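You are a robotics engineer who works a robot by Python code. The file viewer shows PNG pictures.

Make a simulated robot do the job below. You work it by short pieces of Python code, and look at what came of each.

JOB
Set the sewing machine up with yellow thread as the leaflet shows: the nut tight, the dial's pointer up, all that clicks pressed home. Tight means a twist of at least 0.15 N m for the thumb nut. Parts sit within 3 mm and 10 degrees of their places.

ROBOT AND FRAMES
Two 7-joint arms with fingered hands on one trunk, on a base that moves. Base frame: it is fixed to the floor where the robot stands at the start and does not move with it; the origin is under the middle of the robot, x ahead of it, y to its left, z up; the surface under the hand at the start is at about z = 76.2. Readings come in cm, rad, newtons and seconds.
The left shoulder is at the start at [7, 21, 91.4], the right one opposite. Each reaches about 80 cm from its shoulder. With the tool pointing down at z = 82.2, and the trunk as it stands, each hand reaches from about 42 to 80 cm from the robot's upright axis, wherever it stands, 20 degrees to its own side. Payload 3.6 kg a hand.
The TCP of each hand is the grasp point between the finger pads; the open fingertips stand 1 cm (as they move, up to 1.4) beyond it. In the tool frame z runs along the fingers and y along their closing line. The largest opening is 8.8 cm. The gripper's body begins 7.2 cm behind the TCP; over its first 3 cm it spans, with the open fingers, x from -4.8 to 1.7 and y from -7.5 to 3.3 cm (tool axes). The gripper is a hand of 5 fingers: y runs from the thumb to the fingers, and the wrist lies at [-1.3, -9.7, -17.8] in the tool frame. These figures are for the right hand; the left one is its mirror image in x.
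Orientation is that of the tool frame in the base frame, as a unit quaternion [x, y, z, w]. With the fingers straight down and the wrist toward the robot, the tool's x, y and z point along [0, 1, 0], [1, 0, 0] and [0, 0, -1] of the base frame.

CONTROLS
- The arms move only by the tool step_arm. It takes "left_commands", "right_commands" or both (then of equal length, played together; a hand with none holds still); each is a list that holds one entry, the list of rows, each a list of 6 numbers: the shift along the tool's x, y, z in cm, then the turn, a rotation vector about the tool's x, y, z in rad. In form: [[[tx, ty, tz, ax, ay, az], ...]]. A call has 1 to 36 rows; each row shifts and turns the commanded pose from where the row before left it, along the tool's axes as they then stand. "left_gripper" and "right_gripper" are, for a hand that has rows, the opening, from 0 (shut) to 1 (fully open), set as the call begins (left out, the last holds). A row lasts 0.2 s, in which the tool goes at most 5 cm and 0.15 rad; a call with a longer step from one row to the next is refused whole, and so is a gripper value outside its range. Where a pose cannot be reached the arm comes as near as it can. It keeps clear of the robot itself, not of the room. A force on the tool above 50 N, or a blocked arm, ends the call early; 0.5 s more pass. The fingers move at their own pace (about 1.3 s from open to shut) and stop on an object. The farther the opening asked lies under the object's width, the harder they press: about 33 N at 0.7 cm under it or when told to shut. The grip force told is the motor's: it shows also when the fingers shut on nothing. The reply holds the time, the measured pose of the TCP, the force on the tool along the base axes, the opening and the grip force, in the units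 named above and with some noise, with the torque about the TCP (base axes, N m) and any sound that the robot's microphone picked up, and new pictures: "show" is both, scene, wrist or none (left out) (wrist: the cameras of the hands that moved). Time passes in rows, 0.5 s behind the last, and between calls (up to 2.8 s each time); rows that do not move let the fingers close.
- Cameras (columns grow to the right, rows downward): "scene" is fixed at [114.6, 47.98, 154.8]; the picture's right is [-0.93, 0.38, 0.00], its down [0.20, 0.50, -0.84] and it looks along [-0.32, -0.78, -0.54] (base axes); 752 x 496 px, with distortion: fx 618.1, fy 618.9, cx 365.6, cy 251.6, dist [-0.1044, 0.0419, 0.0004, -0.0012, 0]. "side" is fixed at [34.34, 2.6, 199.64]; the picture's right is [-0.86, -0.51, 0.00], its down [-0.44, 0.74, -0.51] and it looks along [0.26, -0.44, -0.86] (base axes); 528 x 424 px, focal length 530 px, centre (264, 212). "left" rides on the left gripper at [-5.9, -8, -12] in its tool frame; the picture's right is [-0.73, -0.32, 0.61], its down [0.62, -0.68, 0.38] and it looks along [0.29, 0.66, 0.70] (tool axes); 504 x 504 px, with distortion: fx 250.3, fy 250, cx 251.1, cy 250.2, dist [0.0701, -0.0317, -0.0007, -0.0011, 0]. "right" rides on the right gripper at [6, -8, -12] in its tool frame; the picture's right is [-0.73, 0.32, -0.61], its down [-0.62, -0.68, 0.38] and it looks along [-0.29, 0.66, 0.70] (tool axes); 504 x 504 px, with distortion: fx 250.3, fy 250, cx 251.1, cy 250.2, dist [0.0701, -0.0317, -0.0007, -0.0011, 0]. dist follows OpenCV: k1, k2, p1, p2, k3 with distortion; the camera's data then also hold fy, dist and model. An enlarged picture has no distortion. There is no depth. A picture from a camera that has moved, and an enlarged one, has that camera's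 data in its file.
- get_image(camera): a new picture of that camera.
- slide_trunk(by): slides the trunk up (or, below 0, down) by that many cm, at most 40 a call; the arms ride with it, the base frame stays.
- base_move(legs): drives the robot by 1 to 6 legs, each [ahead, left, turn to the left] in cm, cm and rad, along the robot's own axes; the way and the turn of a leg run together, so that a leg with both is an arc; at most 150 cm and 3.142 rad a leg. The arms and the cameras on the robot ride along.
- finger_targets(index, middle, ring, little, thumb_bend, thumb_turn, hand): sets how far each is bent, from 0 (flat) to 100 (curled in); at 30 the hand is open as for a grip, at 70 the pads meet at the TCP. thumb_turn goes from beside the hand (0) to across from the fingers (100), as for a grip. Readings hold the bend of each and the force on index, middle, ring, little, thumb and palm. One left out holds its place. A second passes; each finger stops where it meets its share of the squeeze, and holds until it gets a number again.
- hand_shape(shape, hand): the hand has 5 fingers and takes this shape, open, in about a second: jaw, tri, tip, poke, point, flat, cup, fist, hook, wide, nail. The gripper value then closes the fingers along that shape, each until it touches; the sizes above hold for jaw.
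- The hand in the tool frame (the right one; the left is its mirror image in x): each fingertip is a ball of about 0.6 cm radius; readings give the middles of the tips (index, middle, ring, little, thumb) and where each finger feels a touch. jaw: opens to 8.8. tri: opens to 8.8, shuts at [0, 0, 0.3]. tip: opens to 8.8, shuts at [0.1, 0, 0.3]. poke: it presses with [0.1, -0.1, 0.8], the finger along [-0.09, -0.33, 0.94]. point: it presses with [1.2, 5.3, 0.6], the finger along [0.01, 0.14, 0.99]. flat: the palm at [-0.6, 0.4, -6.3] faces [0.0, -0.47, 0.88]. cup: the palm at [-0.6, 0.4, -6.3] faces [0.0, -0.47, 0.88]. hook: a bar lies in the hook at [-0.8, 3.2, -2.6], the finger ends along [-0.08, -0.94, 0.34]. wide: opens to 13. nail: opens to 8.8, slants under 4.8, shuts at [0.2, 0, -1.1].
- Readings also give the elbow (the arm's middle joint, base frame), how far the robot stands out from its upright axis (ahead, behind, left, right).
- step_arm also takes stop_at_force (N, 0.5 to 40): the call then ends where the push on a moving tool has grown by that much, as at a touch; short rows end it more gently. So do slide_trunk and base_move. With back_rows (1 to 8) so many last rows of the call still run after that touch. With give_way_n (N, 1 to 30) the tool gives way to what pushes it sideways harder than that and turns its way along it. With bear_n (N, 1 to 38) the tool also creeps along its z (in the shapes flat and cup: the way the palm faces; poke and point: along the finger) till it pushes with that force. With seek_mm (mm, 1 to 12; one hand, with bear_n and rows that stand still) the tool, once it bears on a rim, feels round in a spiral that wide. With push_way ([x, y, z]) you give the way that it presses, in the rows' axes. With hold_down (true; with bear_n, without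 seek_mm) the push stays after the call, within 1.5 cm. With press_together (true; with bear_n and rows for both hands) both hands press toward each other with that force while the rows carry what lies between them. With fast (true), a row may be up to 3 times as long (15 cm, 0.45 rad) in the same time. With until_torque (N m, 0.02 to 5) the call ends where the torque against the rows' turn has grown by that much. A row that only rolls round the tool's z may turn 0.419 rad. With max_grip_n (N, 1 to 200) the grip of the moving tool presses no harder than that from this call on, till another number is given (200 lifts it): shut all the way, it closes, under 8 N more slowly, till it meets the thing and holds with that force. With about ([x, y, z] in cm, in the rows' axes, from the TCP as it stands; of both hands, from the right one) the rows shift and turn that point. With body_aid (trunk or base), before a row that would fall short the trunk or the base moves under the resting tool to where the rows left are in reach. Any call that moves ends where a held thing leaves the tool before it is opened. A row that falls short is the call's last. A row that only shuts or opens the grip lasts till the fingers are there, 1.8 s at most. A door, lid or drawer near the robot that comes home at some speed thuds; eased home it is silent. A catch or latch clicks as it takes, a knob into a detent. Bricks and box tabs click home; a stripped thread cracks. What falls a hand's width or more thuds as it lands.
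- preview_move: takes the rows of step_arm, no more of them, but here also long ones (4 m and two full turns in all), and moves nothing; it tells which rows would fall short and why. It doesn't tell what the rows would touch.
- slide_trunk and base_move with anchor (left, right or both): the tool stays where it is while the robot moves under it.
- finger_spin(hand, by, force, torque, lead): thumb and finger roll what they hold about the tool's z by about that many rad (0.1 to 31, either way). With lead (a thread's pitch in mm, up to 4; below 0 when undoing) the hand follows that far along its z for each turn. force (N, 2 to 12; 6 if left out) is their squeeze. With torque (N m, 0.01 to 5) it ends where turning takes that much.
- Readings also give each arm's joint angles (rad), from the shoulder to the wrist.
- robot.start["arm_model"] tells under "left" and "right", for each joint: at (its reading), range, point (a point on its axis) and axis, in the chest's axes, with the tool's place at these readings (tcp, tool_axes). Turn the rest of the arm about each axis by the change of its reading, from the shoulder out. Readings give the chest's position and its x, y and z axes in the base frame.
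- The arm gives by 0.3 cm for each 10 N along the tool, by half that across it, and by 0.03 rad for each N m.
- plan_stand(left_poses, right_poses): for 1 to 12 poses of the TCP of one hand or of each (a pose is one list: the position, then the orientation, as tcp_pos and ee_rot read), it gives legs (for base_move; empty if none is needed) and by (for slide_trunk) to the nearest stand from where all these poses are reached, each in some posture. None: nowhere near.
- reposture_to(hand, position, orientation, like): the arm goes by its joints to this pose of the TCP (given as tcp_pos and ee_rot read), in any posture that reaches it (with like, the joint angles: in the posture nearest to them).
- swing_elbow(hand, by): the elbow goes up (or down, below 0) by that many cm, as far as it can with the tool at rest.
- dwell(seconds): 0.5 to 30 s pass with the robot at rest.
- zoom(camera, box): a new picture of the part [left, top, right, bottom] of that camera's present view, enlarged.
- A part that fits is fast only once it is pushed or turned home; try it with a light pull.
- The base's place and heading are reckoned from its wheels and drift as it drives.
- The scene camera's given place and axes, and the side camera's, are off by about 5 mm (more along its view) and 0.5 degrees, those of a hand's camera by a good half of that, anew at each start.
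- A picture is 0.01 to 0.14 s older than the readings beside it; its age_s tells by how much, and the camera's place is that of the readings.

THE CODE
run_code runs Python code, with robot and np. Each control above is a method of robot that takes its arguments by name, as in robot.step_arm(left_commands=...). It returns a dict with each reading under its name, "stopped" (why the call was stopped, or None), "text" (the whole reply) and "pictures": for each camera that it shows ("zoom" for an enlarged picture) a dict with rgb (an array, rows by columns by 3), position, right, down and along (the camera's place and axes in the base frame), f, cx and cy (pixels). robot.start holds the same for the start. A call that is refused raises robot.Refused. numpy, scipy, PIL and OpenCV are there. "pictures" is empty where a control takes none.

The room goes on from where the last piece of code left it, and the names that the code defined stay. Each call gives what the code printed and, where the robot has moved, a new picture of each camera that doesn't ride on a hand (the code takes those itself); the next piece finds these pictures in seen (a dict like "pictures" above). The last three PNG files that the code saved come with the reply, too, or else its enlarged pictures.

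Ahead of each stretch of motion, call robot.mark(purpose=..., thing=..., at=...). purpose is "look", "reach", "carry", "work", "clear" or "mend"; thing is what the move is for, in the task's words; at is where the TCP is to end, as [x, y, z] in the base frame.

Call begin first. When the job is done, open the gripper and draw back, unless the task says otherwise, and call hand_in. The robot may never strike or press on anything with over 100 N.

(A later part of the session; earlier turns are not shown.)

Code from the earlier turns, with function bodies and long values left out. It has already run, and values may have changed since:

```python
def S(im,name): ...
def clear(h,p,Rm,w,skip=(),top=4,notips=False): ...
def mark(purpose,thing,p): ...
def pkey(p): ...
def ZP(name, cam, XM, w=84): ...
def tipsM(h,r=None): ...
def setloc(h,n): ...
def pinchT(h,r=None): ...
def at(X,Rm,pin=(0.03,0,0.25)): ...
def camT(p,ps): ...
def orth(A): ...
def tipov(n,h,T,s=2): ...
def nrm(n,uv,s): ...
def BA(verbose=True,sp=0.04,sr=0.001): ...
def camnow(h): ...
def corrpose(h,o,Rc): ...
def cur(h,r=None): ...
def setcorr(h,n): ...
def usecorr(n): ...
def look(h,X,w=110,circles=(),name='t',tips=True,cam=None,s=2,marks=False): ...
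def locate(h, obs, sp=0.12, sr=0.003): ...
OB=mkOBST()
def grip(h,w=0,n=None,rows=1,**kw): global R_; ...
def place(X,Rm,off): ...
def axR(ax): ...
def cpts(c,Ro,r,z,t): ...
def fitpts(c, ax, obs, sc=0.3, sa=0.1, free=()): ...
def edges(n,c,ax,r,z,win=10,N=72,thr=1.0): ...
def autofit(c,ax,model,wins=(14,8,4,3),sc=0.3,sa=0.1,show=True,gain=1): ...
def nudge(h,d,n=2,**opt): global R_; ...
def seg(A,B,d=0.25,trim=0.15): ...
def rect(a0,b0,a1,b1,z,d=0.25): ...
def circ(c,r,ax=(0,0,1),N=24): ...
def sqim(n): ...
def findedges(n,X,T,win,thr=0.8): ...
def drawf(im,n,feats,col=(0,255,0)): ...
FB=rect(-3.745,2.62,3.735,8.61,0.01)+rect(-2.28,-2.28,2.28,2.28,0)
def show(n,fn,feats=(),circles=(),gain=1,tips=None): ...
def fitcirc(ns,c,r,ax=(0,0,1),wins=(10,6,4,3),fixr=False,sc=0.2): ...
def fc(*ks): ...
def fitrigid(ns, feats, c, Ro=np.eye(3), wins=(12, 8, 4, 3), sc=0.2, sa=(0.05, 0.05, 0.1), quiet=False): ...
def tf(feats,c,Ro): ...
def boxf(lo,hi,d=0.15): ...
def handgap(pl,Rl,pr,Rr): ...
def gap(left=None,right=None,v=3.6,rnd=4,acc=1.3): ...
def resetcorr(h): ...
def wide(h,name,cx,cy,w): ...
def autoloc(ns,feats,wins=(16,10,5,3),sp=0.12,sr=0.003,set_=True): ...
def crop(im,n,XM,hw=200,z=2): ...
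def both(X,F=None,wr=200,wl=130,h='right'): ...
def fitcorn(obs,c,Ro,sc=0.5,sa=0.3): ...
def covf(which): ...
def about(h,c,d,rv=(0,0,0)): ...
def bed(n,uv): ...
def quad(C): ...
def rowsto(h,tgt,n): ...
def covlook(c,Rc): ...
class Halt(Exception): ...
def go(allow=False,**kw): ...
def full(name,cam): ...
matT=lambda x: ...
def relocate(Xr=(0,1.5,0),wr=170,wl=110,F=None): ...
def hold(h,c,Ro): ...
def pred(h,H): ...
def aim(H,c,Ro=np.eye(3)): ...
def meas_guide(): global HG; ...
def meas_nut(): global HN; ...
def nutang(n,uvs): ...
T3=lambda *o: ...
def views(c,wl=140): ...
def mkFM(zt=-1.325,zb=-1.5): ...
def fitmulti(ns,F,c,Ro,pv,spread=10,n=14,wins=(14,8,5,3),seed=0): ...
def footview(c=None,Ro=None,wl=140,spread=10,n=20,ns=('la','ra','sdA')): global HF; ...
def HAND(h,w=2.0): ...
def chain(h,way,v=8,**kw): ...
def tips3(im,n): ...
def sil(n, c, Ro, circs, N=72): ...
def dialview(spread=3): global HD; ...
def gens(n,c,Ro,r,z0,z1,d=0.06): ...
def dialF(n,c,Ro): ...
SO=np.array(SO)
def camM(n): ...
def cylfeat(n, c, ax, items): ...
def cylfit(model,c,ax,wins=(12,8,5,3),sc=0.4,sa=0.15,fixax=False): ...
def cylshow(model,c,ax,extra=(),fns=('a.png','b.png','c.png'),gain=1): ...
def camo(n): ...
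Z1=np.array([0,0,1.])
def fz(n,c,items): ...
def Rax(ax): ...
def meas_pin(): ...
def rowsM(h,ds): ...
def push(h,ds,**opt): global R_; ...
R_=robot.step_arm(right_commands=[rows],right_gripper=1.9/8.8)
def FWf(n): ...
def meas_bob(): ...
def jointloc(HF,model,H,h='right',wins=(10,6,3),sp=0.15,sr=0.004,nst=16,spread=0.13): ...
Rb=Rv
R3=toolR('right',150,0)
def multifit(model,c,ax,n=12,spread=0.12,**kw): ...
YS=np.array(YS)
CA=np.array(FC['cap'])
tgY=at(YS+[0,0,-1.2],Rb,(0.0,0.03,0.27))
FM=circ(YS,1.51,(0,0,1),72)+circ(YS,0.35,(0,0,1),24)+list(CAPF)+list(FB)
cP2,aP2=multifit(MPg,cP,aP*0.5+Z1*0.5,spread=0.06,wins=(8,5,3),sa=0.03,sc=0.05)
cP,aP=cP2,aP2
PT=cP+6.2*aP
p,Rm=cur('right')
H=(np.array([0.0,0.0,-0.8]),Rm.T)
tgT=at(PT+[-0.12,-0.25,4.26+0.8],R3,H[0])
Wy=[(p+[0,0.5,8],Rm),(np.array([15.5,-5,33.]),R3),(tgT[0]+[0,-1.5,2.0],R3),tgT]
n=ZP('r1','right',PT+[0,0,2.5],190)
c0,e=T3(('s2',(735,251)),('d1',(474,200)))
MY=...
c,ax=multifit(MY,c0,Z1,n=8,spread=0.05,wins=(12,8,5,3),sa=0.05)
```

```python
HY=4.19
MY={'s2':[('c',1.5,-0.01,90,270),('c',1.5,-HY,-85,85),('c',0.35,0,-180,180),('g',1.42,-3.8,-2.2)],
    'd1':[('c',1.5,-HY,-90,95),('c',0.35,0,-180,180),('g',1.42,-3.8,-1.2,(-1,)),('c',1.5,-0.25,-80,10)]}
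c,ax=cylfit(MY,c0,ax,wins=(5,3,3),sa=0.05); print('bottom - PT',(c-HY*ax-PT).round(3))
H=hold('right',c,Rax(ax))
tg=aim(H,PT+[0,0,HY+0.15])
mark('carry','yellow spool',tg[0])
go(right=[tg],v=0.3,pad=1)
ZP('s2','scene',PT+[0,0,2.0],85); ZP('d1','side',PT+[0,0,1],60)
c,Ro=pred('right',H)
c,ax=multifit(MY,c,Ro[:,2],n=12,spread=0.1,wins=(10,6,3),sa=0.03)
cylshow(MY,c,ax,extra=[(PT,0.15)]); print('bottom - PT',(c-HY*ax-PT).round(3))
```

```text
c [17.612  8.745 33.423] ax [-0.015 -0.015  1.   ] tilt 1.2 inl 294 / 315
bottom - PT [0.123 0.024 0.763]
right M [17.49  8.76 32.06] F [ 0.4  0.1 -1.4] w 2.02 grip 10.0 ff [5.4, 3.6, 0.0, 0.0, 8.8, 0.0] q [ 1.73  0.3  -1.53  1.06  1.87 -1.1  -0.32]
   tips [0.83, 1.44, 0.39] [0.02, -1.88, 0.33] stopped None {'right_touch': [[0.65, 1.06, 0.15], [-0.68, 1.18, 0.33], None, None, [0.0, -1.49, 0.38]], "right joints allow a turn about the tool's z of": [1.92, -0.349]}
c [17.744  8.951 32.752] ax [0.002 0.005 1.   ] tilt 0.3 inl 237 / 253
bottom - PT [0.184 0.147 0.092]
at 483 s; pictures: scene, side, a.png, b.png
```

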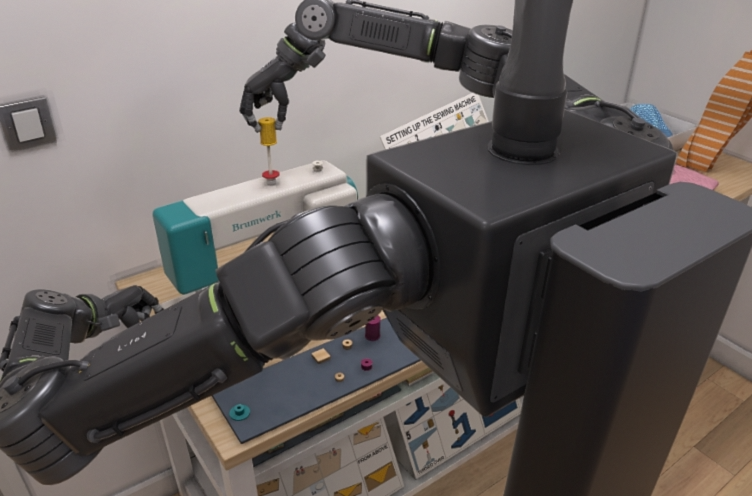

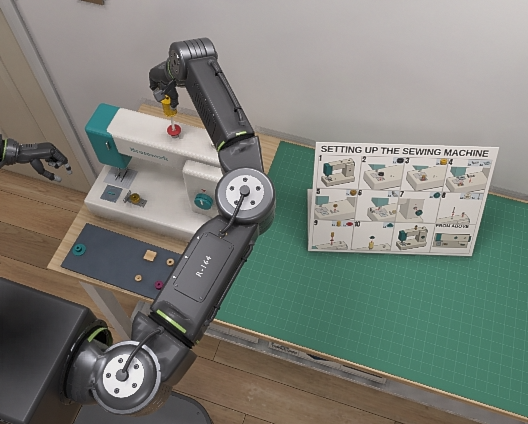

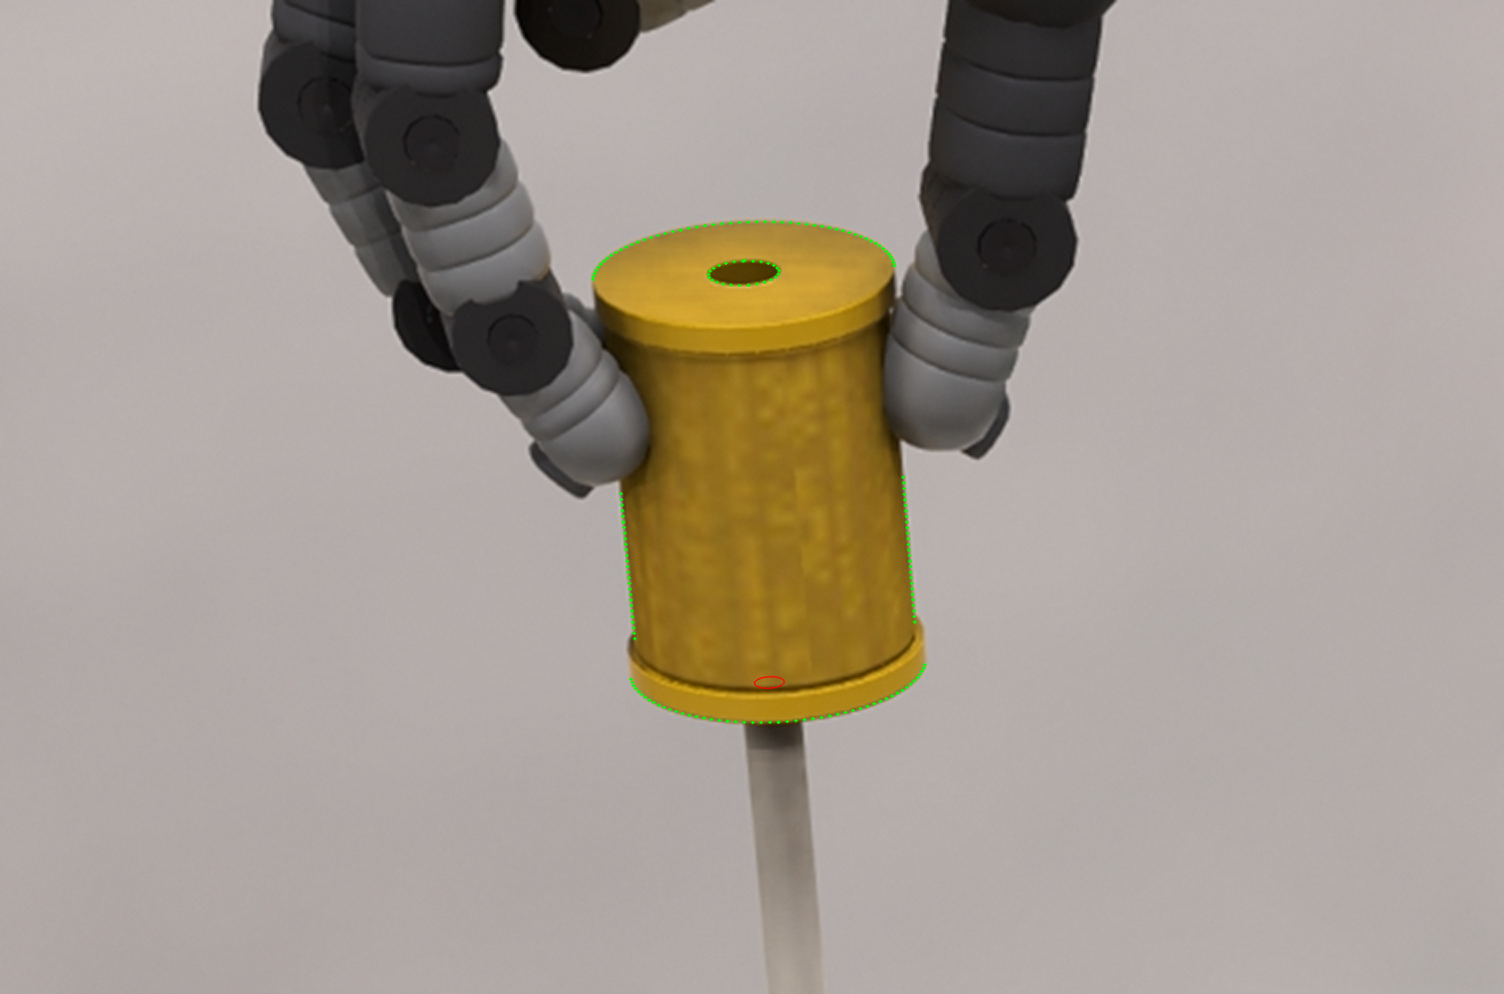

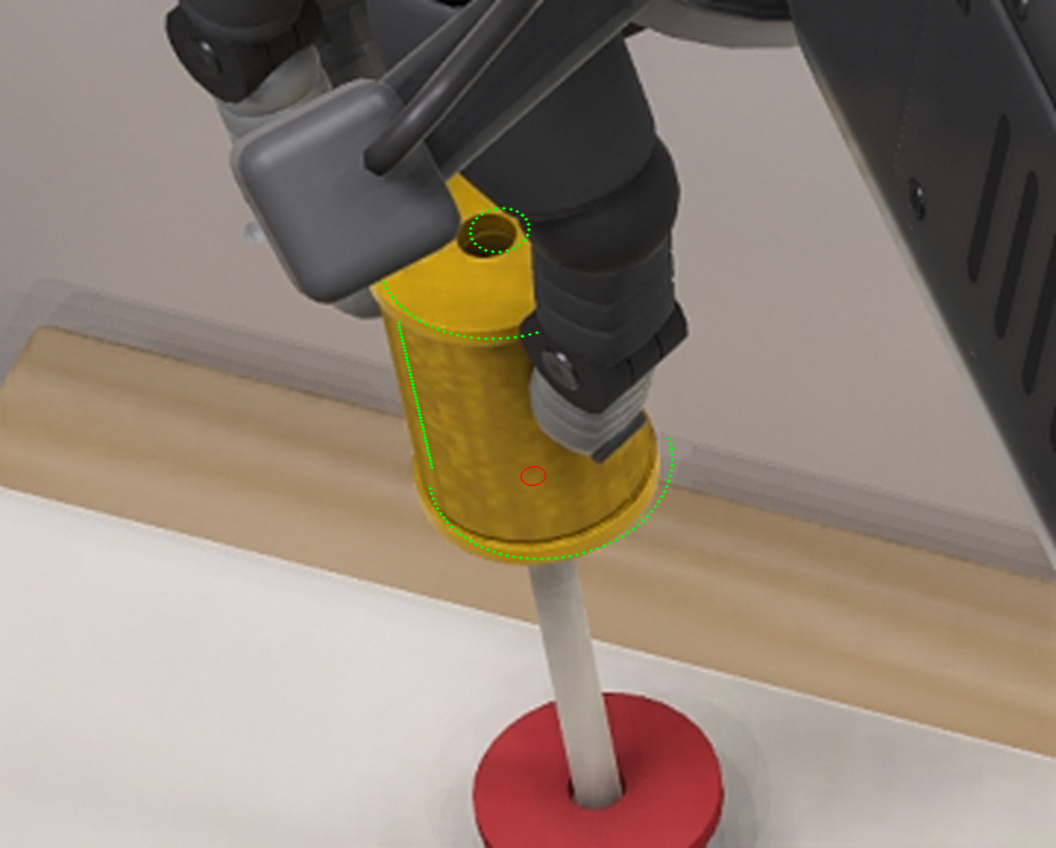

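```python
c0,e=T3(('s2',(744,272)),('d1',(487,235))); print(c0,e)
c,ax=cylfit(MY,c0,Z1,wins=(6,4,3),sa=0.03)
cylshow({'d1':MY['d1']},c,ax,extra=[(PT,0.15)]); print('bottom - PT',(c-HY*ax-PT).round(3))
```

```text
[17.671  8.774 32.825] [0.01 0.01]
c [17.661  8.761 32.825] ax [ 0.001 -0.002  1.   ] tilt 0.1 inl 294 / 311
bottom - PT [ 0.104 -0.014  0.164]
at 483 s; pictures: a.png
```

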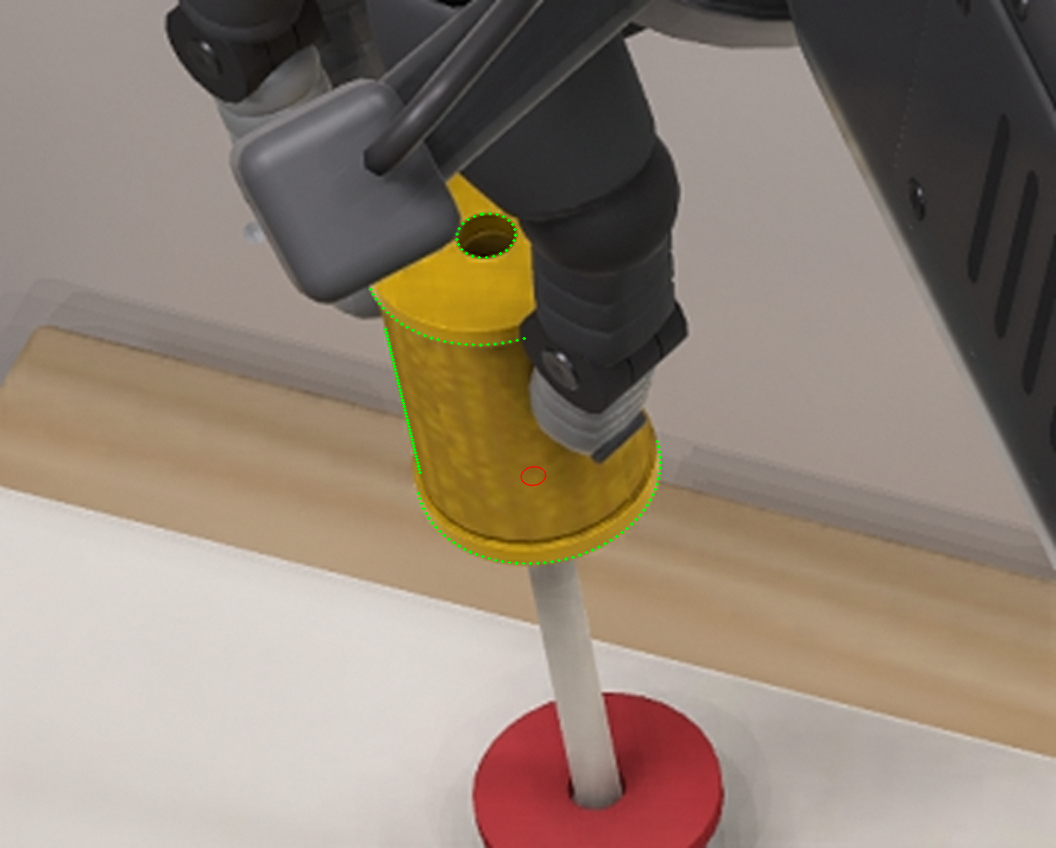

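```python
H=hold('right',c,Rax(ax))
p,Rm=cur('right')
d1=np.array([-0.09,0.01,0]); lat=np.array([-0.05,-0.08,0])
zt=(cP[2]+0.28+0.05+HY)-c[2]
mark('work','yellow spool',p+d1+lat+[0,0,zt])
ds=[d1]+[[0,0,-0.25]]*3+[lat/3+[0,0,-0.4]]*3; rest=zt+0.75+1.2
ds+=[[0,0,rest/10]]*10+[[0,0,0]]
push('right',ds,stop_at_force=3)
c,Ro=pred('right',H); print('spool bottom - collar top',(c-[0,0,HY]-cP).round(2))
ZP('s1','scene',SO+[0,0,3.6],100); show('s1','a.png',circles=[(SO+[0,0,z],0.3) for z in(7.1,)])
n=ZP('r1','right',SO+[0,0,4],190); usecorr(n); show('r1','b.png')
```

```text
right M [17.34  8.53 25.95] F [-0.   0.4  0.7] w 2.02 grip 9.9 ff [5.6, 3.7, 0.0, 0.0, 8.9, 0.0] q [ 1.64  0.31 -1.58  1.11  1.84 -0.99 -0.32]
   tips [0.83, 1.44, 0.39] [0.14, -1.91, 0.32] stopped None {'right_touch': [[0.51, 1.11, 0.24], [-0.63, 1.29, 0.32], None, None, [-0.03, -1.49, 0.32]], "right joints allow a turn about the tool's z of": [2.094, -0.524]}
spool bottom - collar top [-0.01 -0.16  0.25]
at 487 s; pictures: scene, side, a.png, b.png
```

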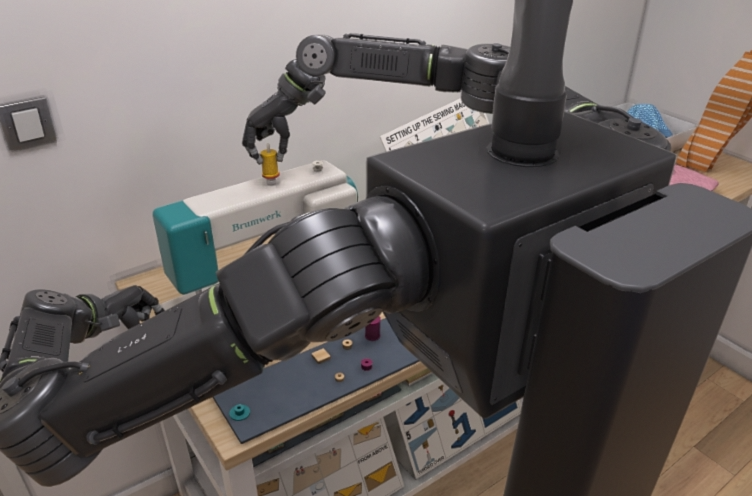

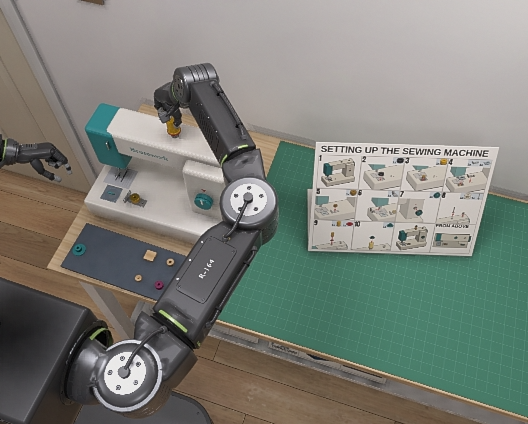

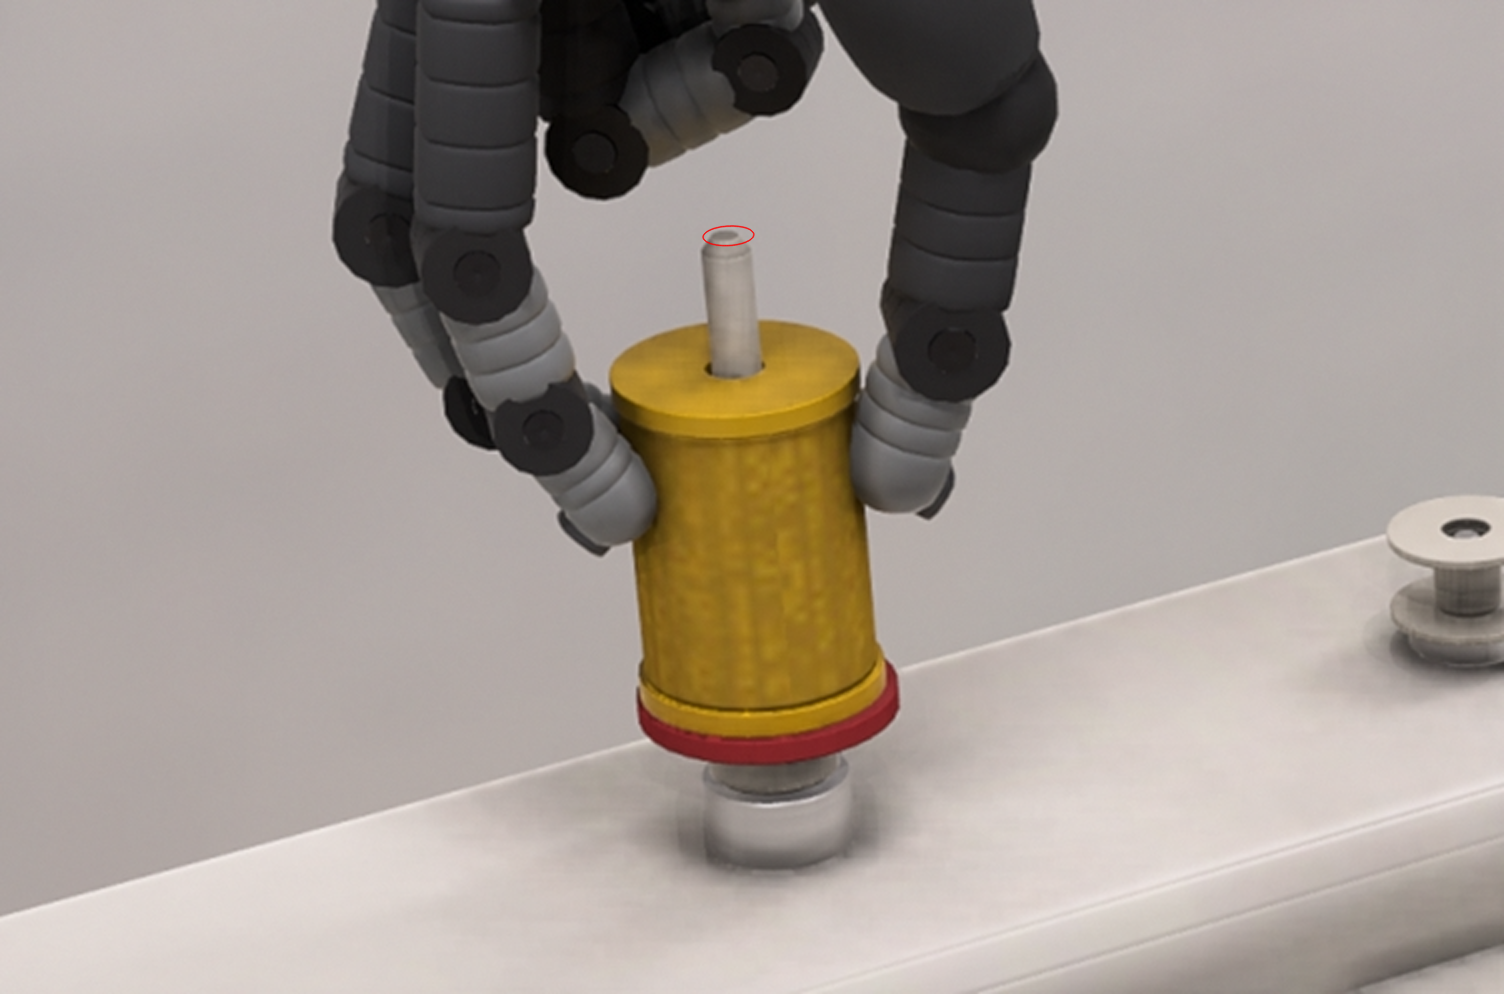

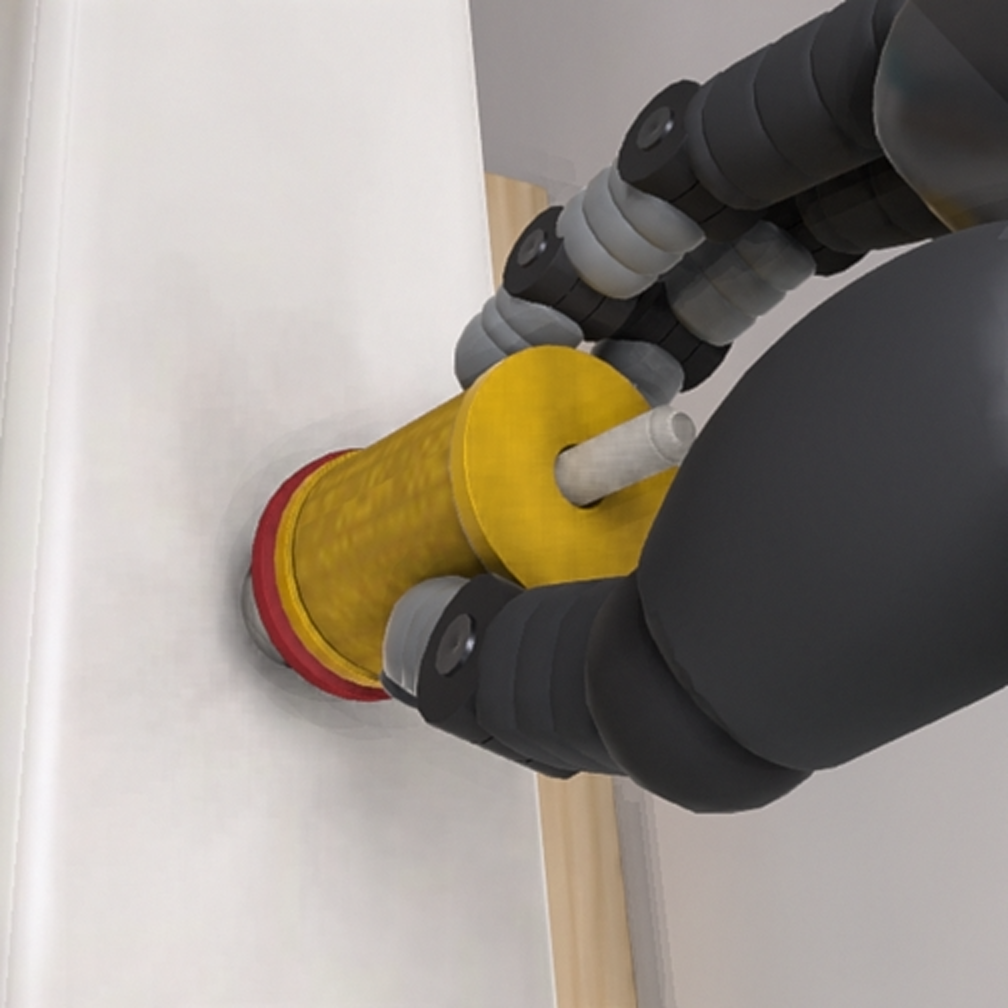

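```python
OB['yspool']=('c',SO.copy(),1.55,22.5,26.8)
p,Rm=cur('right')
tgC=at(CA+[0,0,-0.3],Rb,(-0.03,0.15,0.29))
Wy=[(p+[0,0,6.5],Rm),(np.array([13,-3,30.5]),Rm),(np.array([-2.3,-14.8,11.]),Rb),(tgC[0]+[0,0,2.0],Rb)]
go(right=Wy,rw=4.3,rnd=3,v=4,dry=True); print(gap(None,Wy+[tgC]), clear('right',tgC[0],tgC[1],2.6))
```

```text
right 18 rows [(0.43, 'yspool', 'tdist', 0), (1.11, 'pin', 'rmid', 0), (1.99, 'caphub', 'idist', 120)]
every row is in reach
right fingertips at the last pose, as now bent (base frame): [[108.2, -25.5, 79.6], [107.5, -26.8, 79.7], [105.1, -26.8, 85.5], [104.4, -27.6, 85.9], [105.1, -24.2, 79.7]]
(9.9, 'tdist', 'mprox', 16) [(0.26, 'cap', 'idist'), (0.28, 'caphub', 'idist'), (0.51, 'table', 'idist'), (6.53, 'bed', 'lprox')]
at 487 s; pictures: scene, side
```

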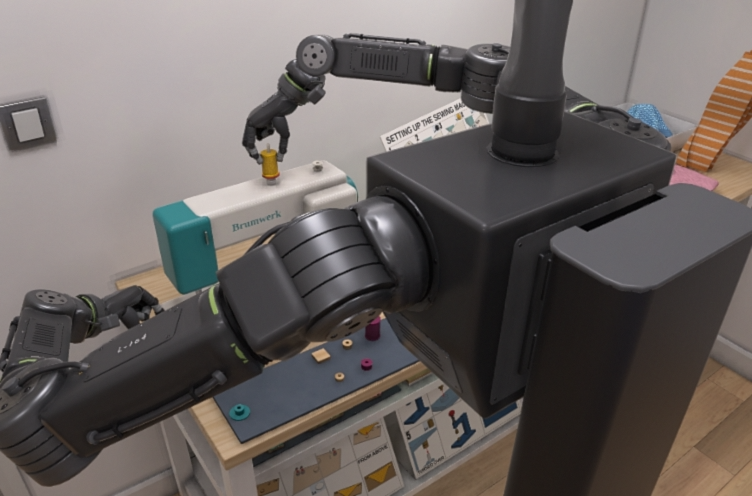

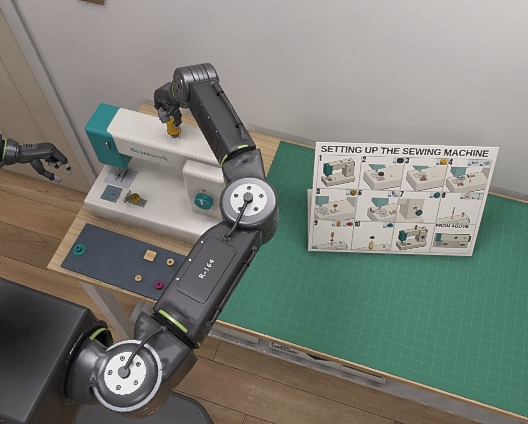

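```python
mark('clear','yellow spool',p+[0,0,6.5])
grip('right',4.3,rows=1)
mark('reach','spool cap',tgC[0])
go(right=Wy,rnd=3,v=4,pad=1)
n=ZP('r1','right',CA+[0,0,-0.5],150); usecorr(n); n=ZP('r2','right',[0,0,0],130); usecorr(n); n=ZP('r3','right',[15,-14,-5],200); usecorr(n)
FM=circ(CA,0.78,(0,0,1),48)+circ(CA,0.31,(0,0,1),24)+list(FB)
autoloc(['r1','r2'],FM)
im=show('r1',None,feats=FM,circles=[(CA+[0,0,-1.06],1.7)]); S(tips3(im,'r1'),'a.png')
ZP('s1','scene',CA,60); im=show('s1',None,circles=[(CA,0.78),(CA+[0,0,-1.06],1.7),(CA+[0,0,-1.36],1.7)]); S(tips3(im,'s1'),'b.png')
ZP('sP','scene',SO+[0,0,5],70); ZP('dP','side',SO+[0,0,5],50); show('dP','c.png',circles=[(PT,0.15)])
```

```text
right M [17.34  8.52 25.92] F [-1.  -0.1 -0.1] w 4.3 grip 0.1 ff [0.0, 0.0, 0.1, 0.0, 0.0, 0.0] q [ 1.64  0.31 -1.58  1.11  1.84 -0.99 -0.32]
   tips [0.68, 2.71, 0.38] [0.03, -2.86, 0.36] stopped None {'left_mean force': [-0.06, -0.03, -0.14], 'right_mean force': [0.0, -0.23, 0.24], "right joints allow a turn about the tool's z of": [2.094, -0.524]}
right M [ -3.35 -15.3   -2.81] F [-0.3 -0.3  0.2] w 4.31 grip 0.1 ff [0.0, 0.1, 0.1, 0.1, 0.0, 0.1] q [ 0.87 -0.09 -1.67  1.39  0.35 -1.03  1.  ]
   tips [0.68, 2.71, 0.38] [0.03, -2.86, 0.36] stopped None {"right joints allow a turn about the tool's z of": [0.524, -0.698]}
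right located: inliers 45 / 55 of 248; corr right tcp shift [-0.036  0.05   0.005] total [-0.15 -0.16 -0.03] [-0.02  0.04  0.05]
at 492 s; pictures: scene, side, a.png, b.png, c.png
```

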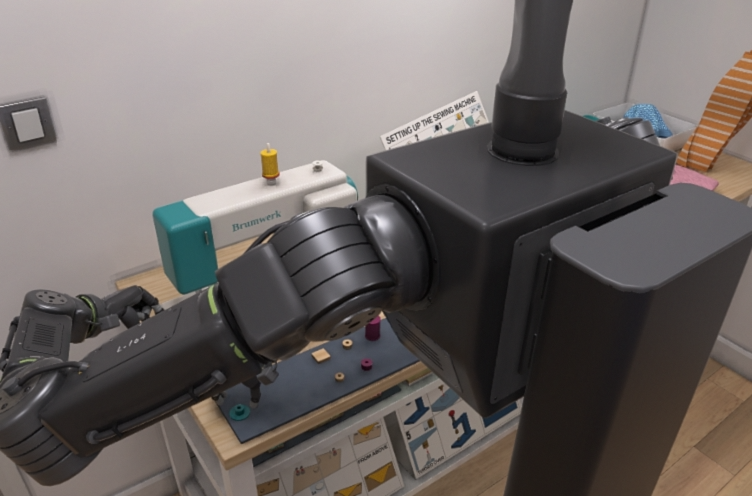

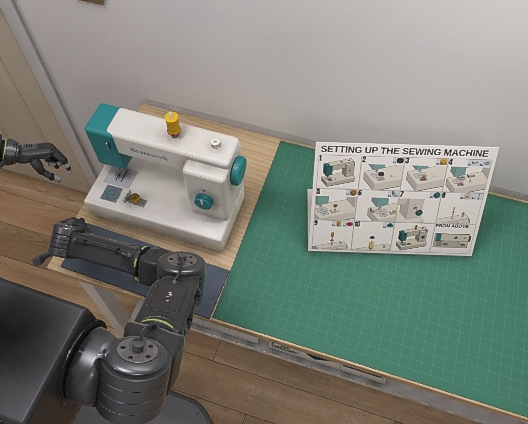

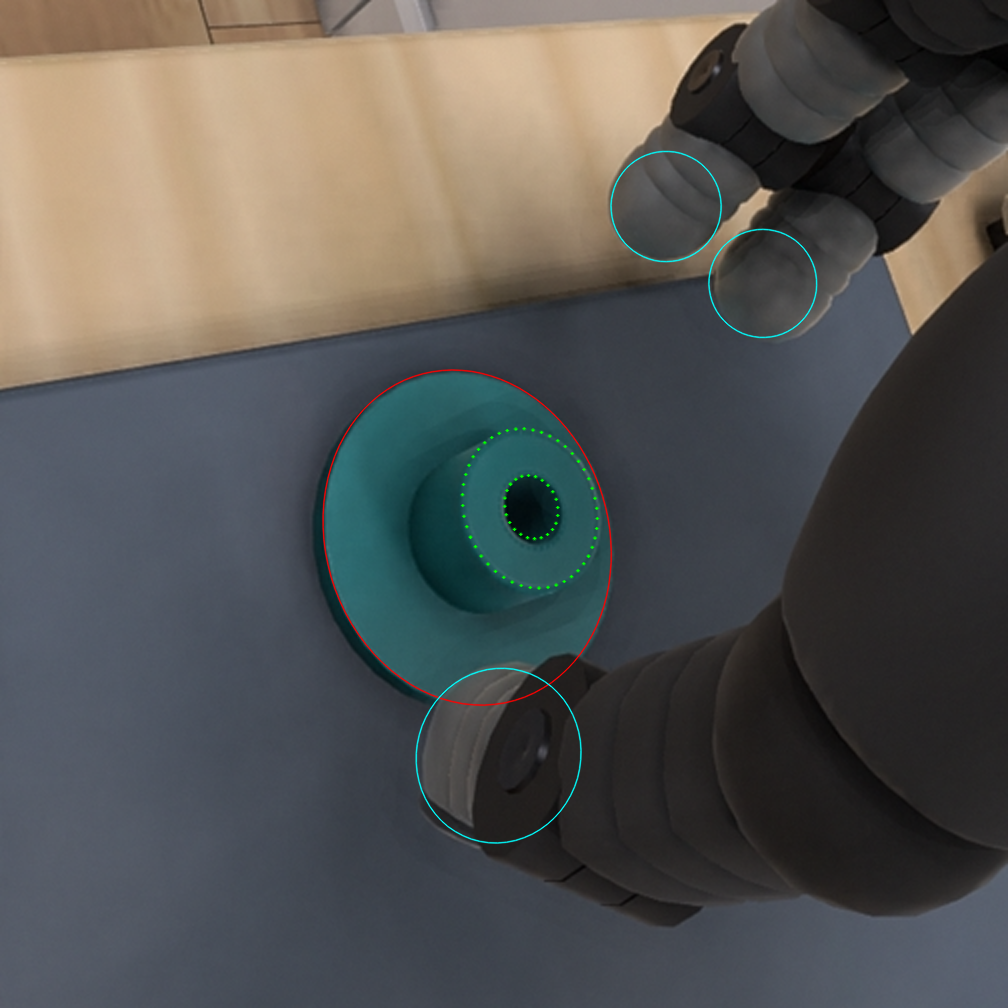

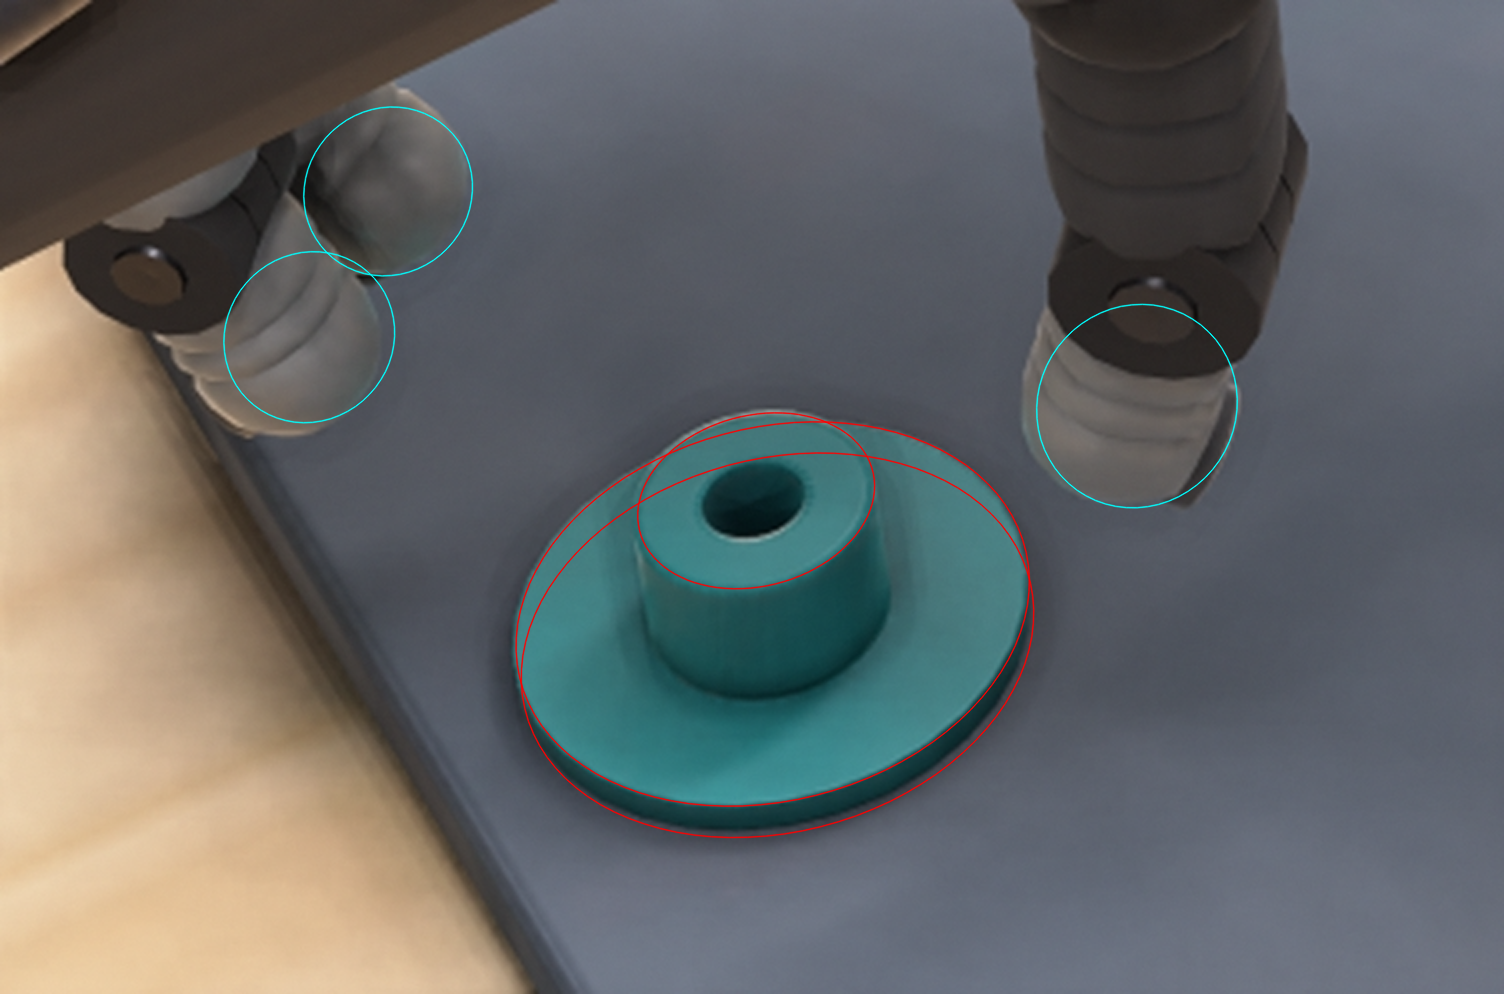

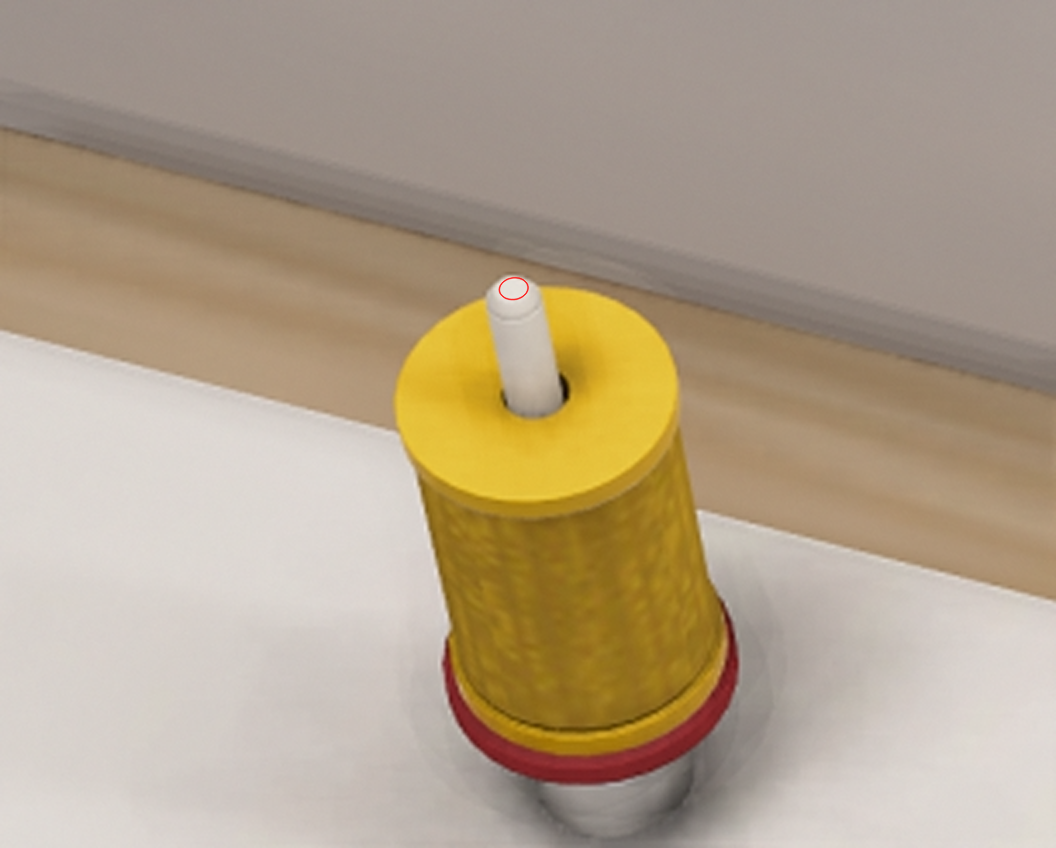

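```python
tgC=at(CA+[0,0,-0.28],Rb,(-0.03,0.15,0.3))
mark('reach','spool cap',tgC[0])
go(right=[tgC],rw=2.4,v=0.7,pad=1,opt=dict(stop_at_force=2.5),allow=True)
n=ZP('r1','right',CA+[0,0,-0.5],150); usecorr(n)
FM=circ(CA,0.78,(0,0,1),48)+circ(CA,0.31,(0,0,1),24)+fz('r1',CA,[('c',1.7,-1.05,-70,40)])
autoloc(['r1'],FM)
p,Rm=cur('right'); e=Rm.T@(CA-p); print('hub top in tool',e.round(2))
im=show('r1',None,feats=FM); S(tips3(im,'r1'),'a.png')
ZP('s1','scene',CA,60); im=show('s1',None,circles=[(CA,0.78)]); S(tips3(im,'s1'),'b.png')
```

```text
right M [ -3.43 -15.11  -4.86] F [ 0.9 -0.1  1.4] w 2.52 grip 0.1 ff [0.0, 1.4, 0.0, 0.0, 0.1, 0.1] q [ 0.81 -0.09 -1.64  1.33  0.3  -0.99  0.95]
   tips [0.71, 1.83, 0.29] [-0.02, -1.94, 0.15] stopped None {'right_touch': [None, [-0.48, 1.49, 0.88], None, None, None], "right joints allow a turn about the tool's z of": [0.524, -0.698]}
right located: inliers 47 / 55 of 109; corr right tcp shift [ 0.036 -0.08  -0.17 ] total [-0.12 -0.24 -0.2 ] [-0.11  0.    0.04]
hub top in tool [-0.04  0.01 -0.18]
at 494 s; pictures: scene, side, a.png, b.png
```

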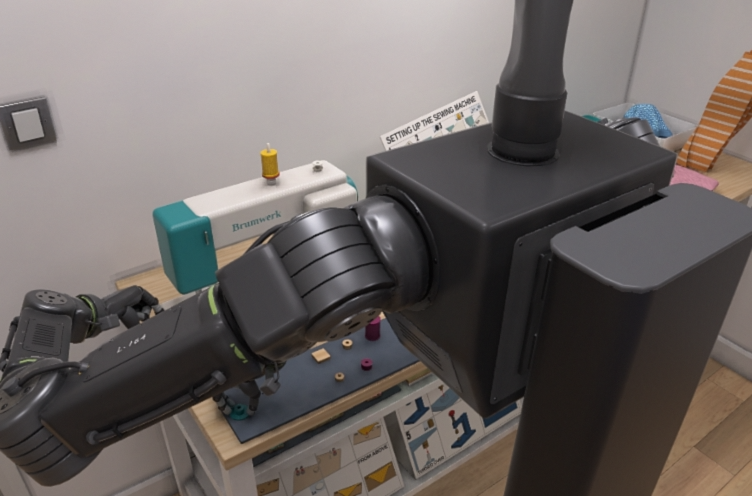

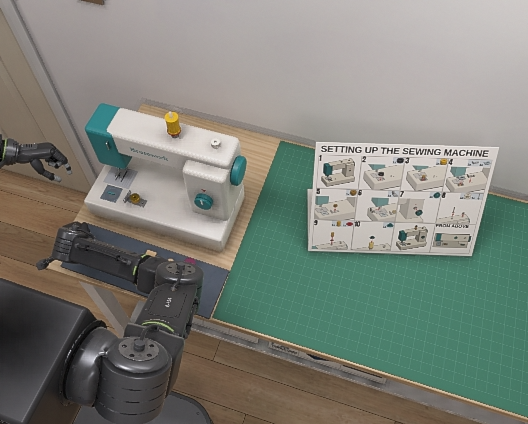

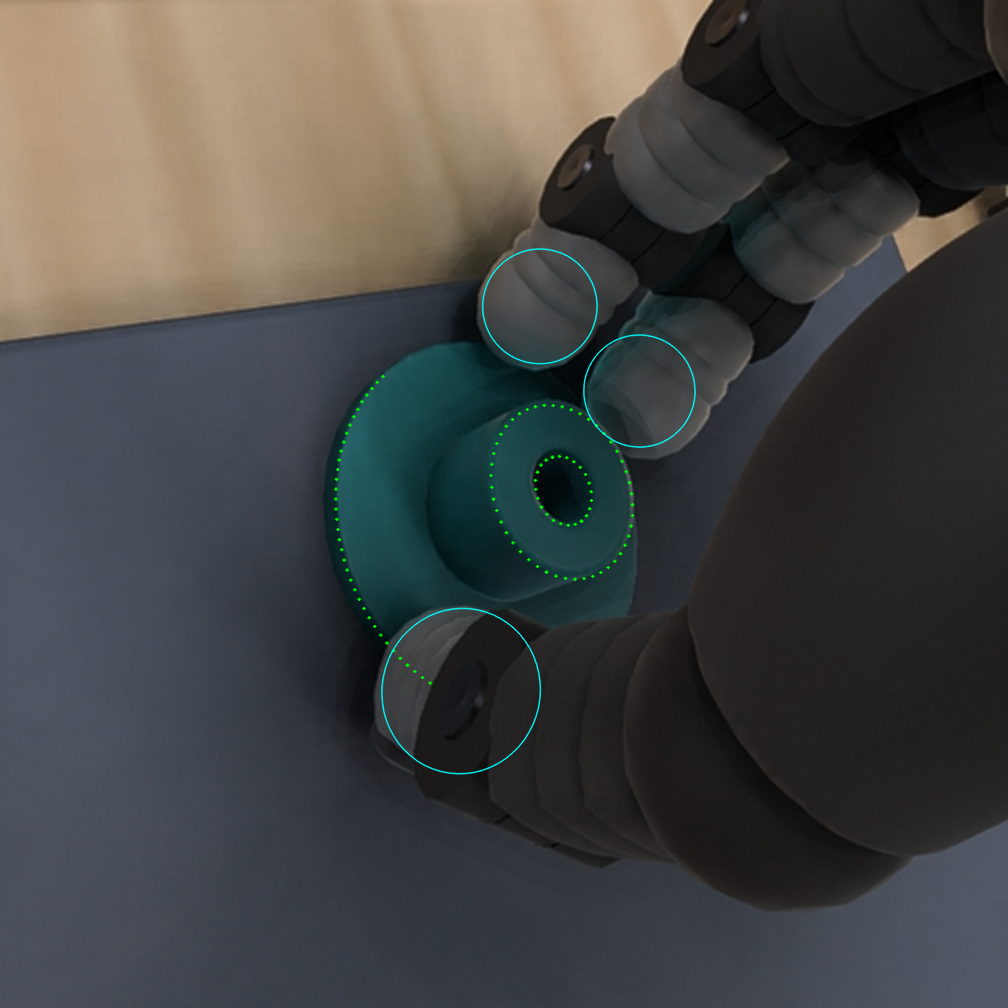

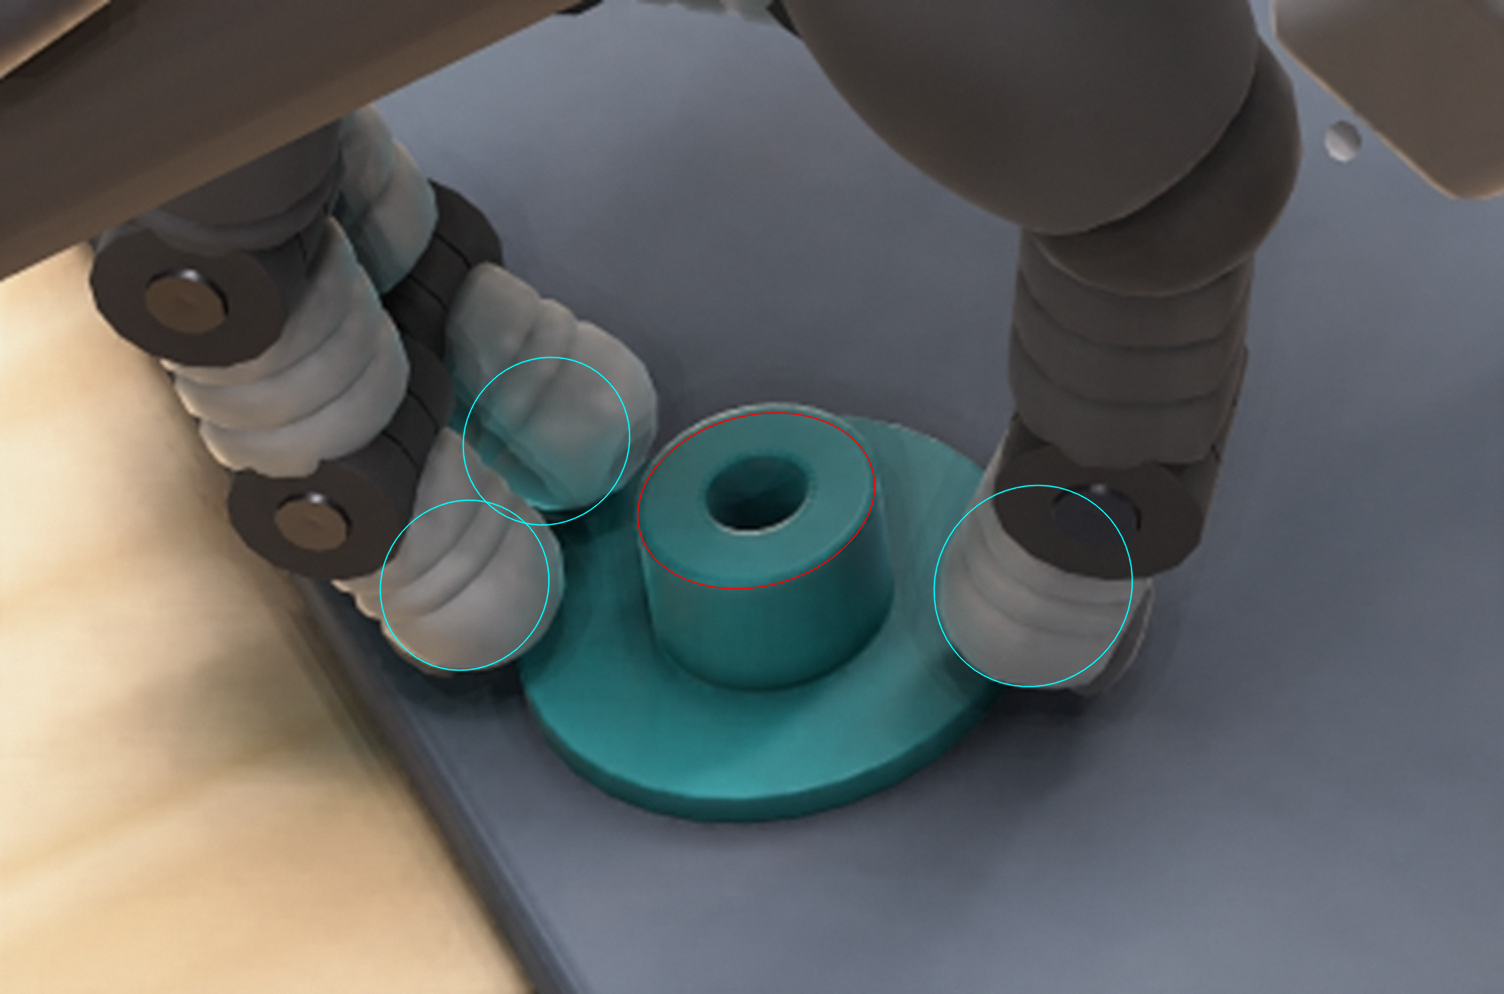

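```python
nudge('right',[0,0,0.16],1)
grip('right',0,n=12,rows=2)
print(R_['right_fingertips'])
n=ZP('r1','right',CA+[0,0,-0.5],150); usecorr(n); show('r1','a.png',circles=[(CA,0.78)],gain=1.3)
ZP('s1','scene',CA,60); show('s1','b.png',circles=[(CA,0.78)])
```

```text
right M [ -3.4  -15.4   -4.85] F [ 0.  -0.3  0.2] w 2.49 grip 0.0 ff [0.0, 0.0, 0.0, 0.0, 0.0, 0.1] q [ 0.81 -0.1  -1.64  1.34  0.3  -0.99  0.96]
   tips [0.71, 1.83, 0.29] [-0.02, -1.94, 0.15] stopped None {"right joints allow a turn about the tool's z of": [0.524, -0.698]}
right M [ -3.39 -15.41  -4.8 ] F [-0.4 -0.6  1.3] w 0.86 grip 7.9 ff [2.8, 3.2, 0.0, 0.1, 6.1, 0.0] q [ 0.81 -0.09 -1.64  1.34  0.3  -1.    0.96]
   tips [0.72, 0.89, 0.33] [0.02, -1.2, 0.19] stopped None {'left_mean force': [0.12, -0.07, 0.13], 'right_mean force': [0.05, -0.04, 0.18], 'right_touch': [[0.41, 0.66, 0.33], [-0.51, 0.56, 0.4], None, None, [-0.05, -0.78, 0.19]], "right joints allow a turn about the tool's z of": [0.524, -0.698]}
[[0.72, 0.89, 0.33], [-0.83, 0.92, 0.4], [-2.12, -0.66, -4.84], [-2.91, -0.61, -5.37], [0.02, -1.2, 0.19]]
at 496 s; pictures: scene, side, a.png, b.png
```

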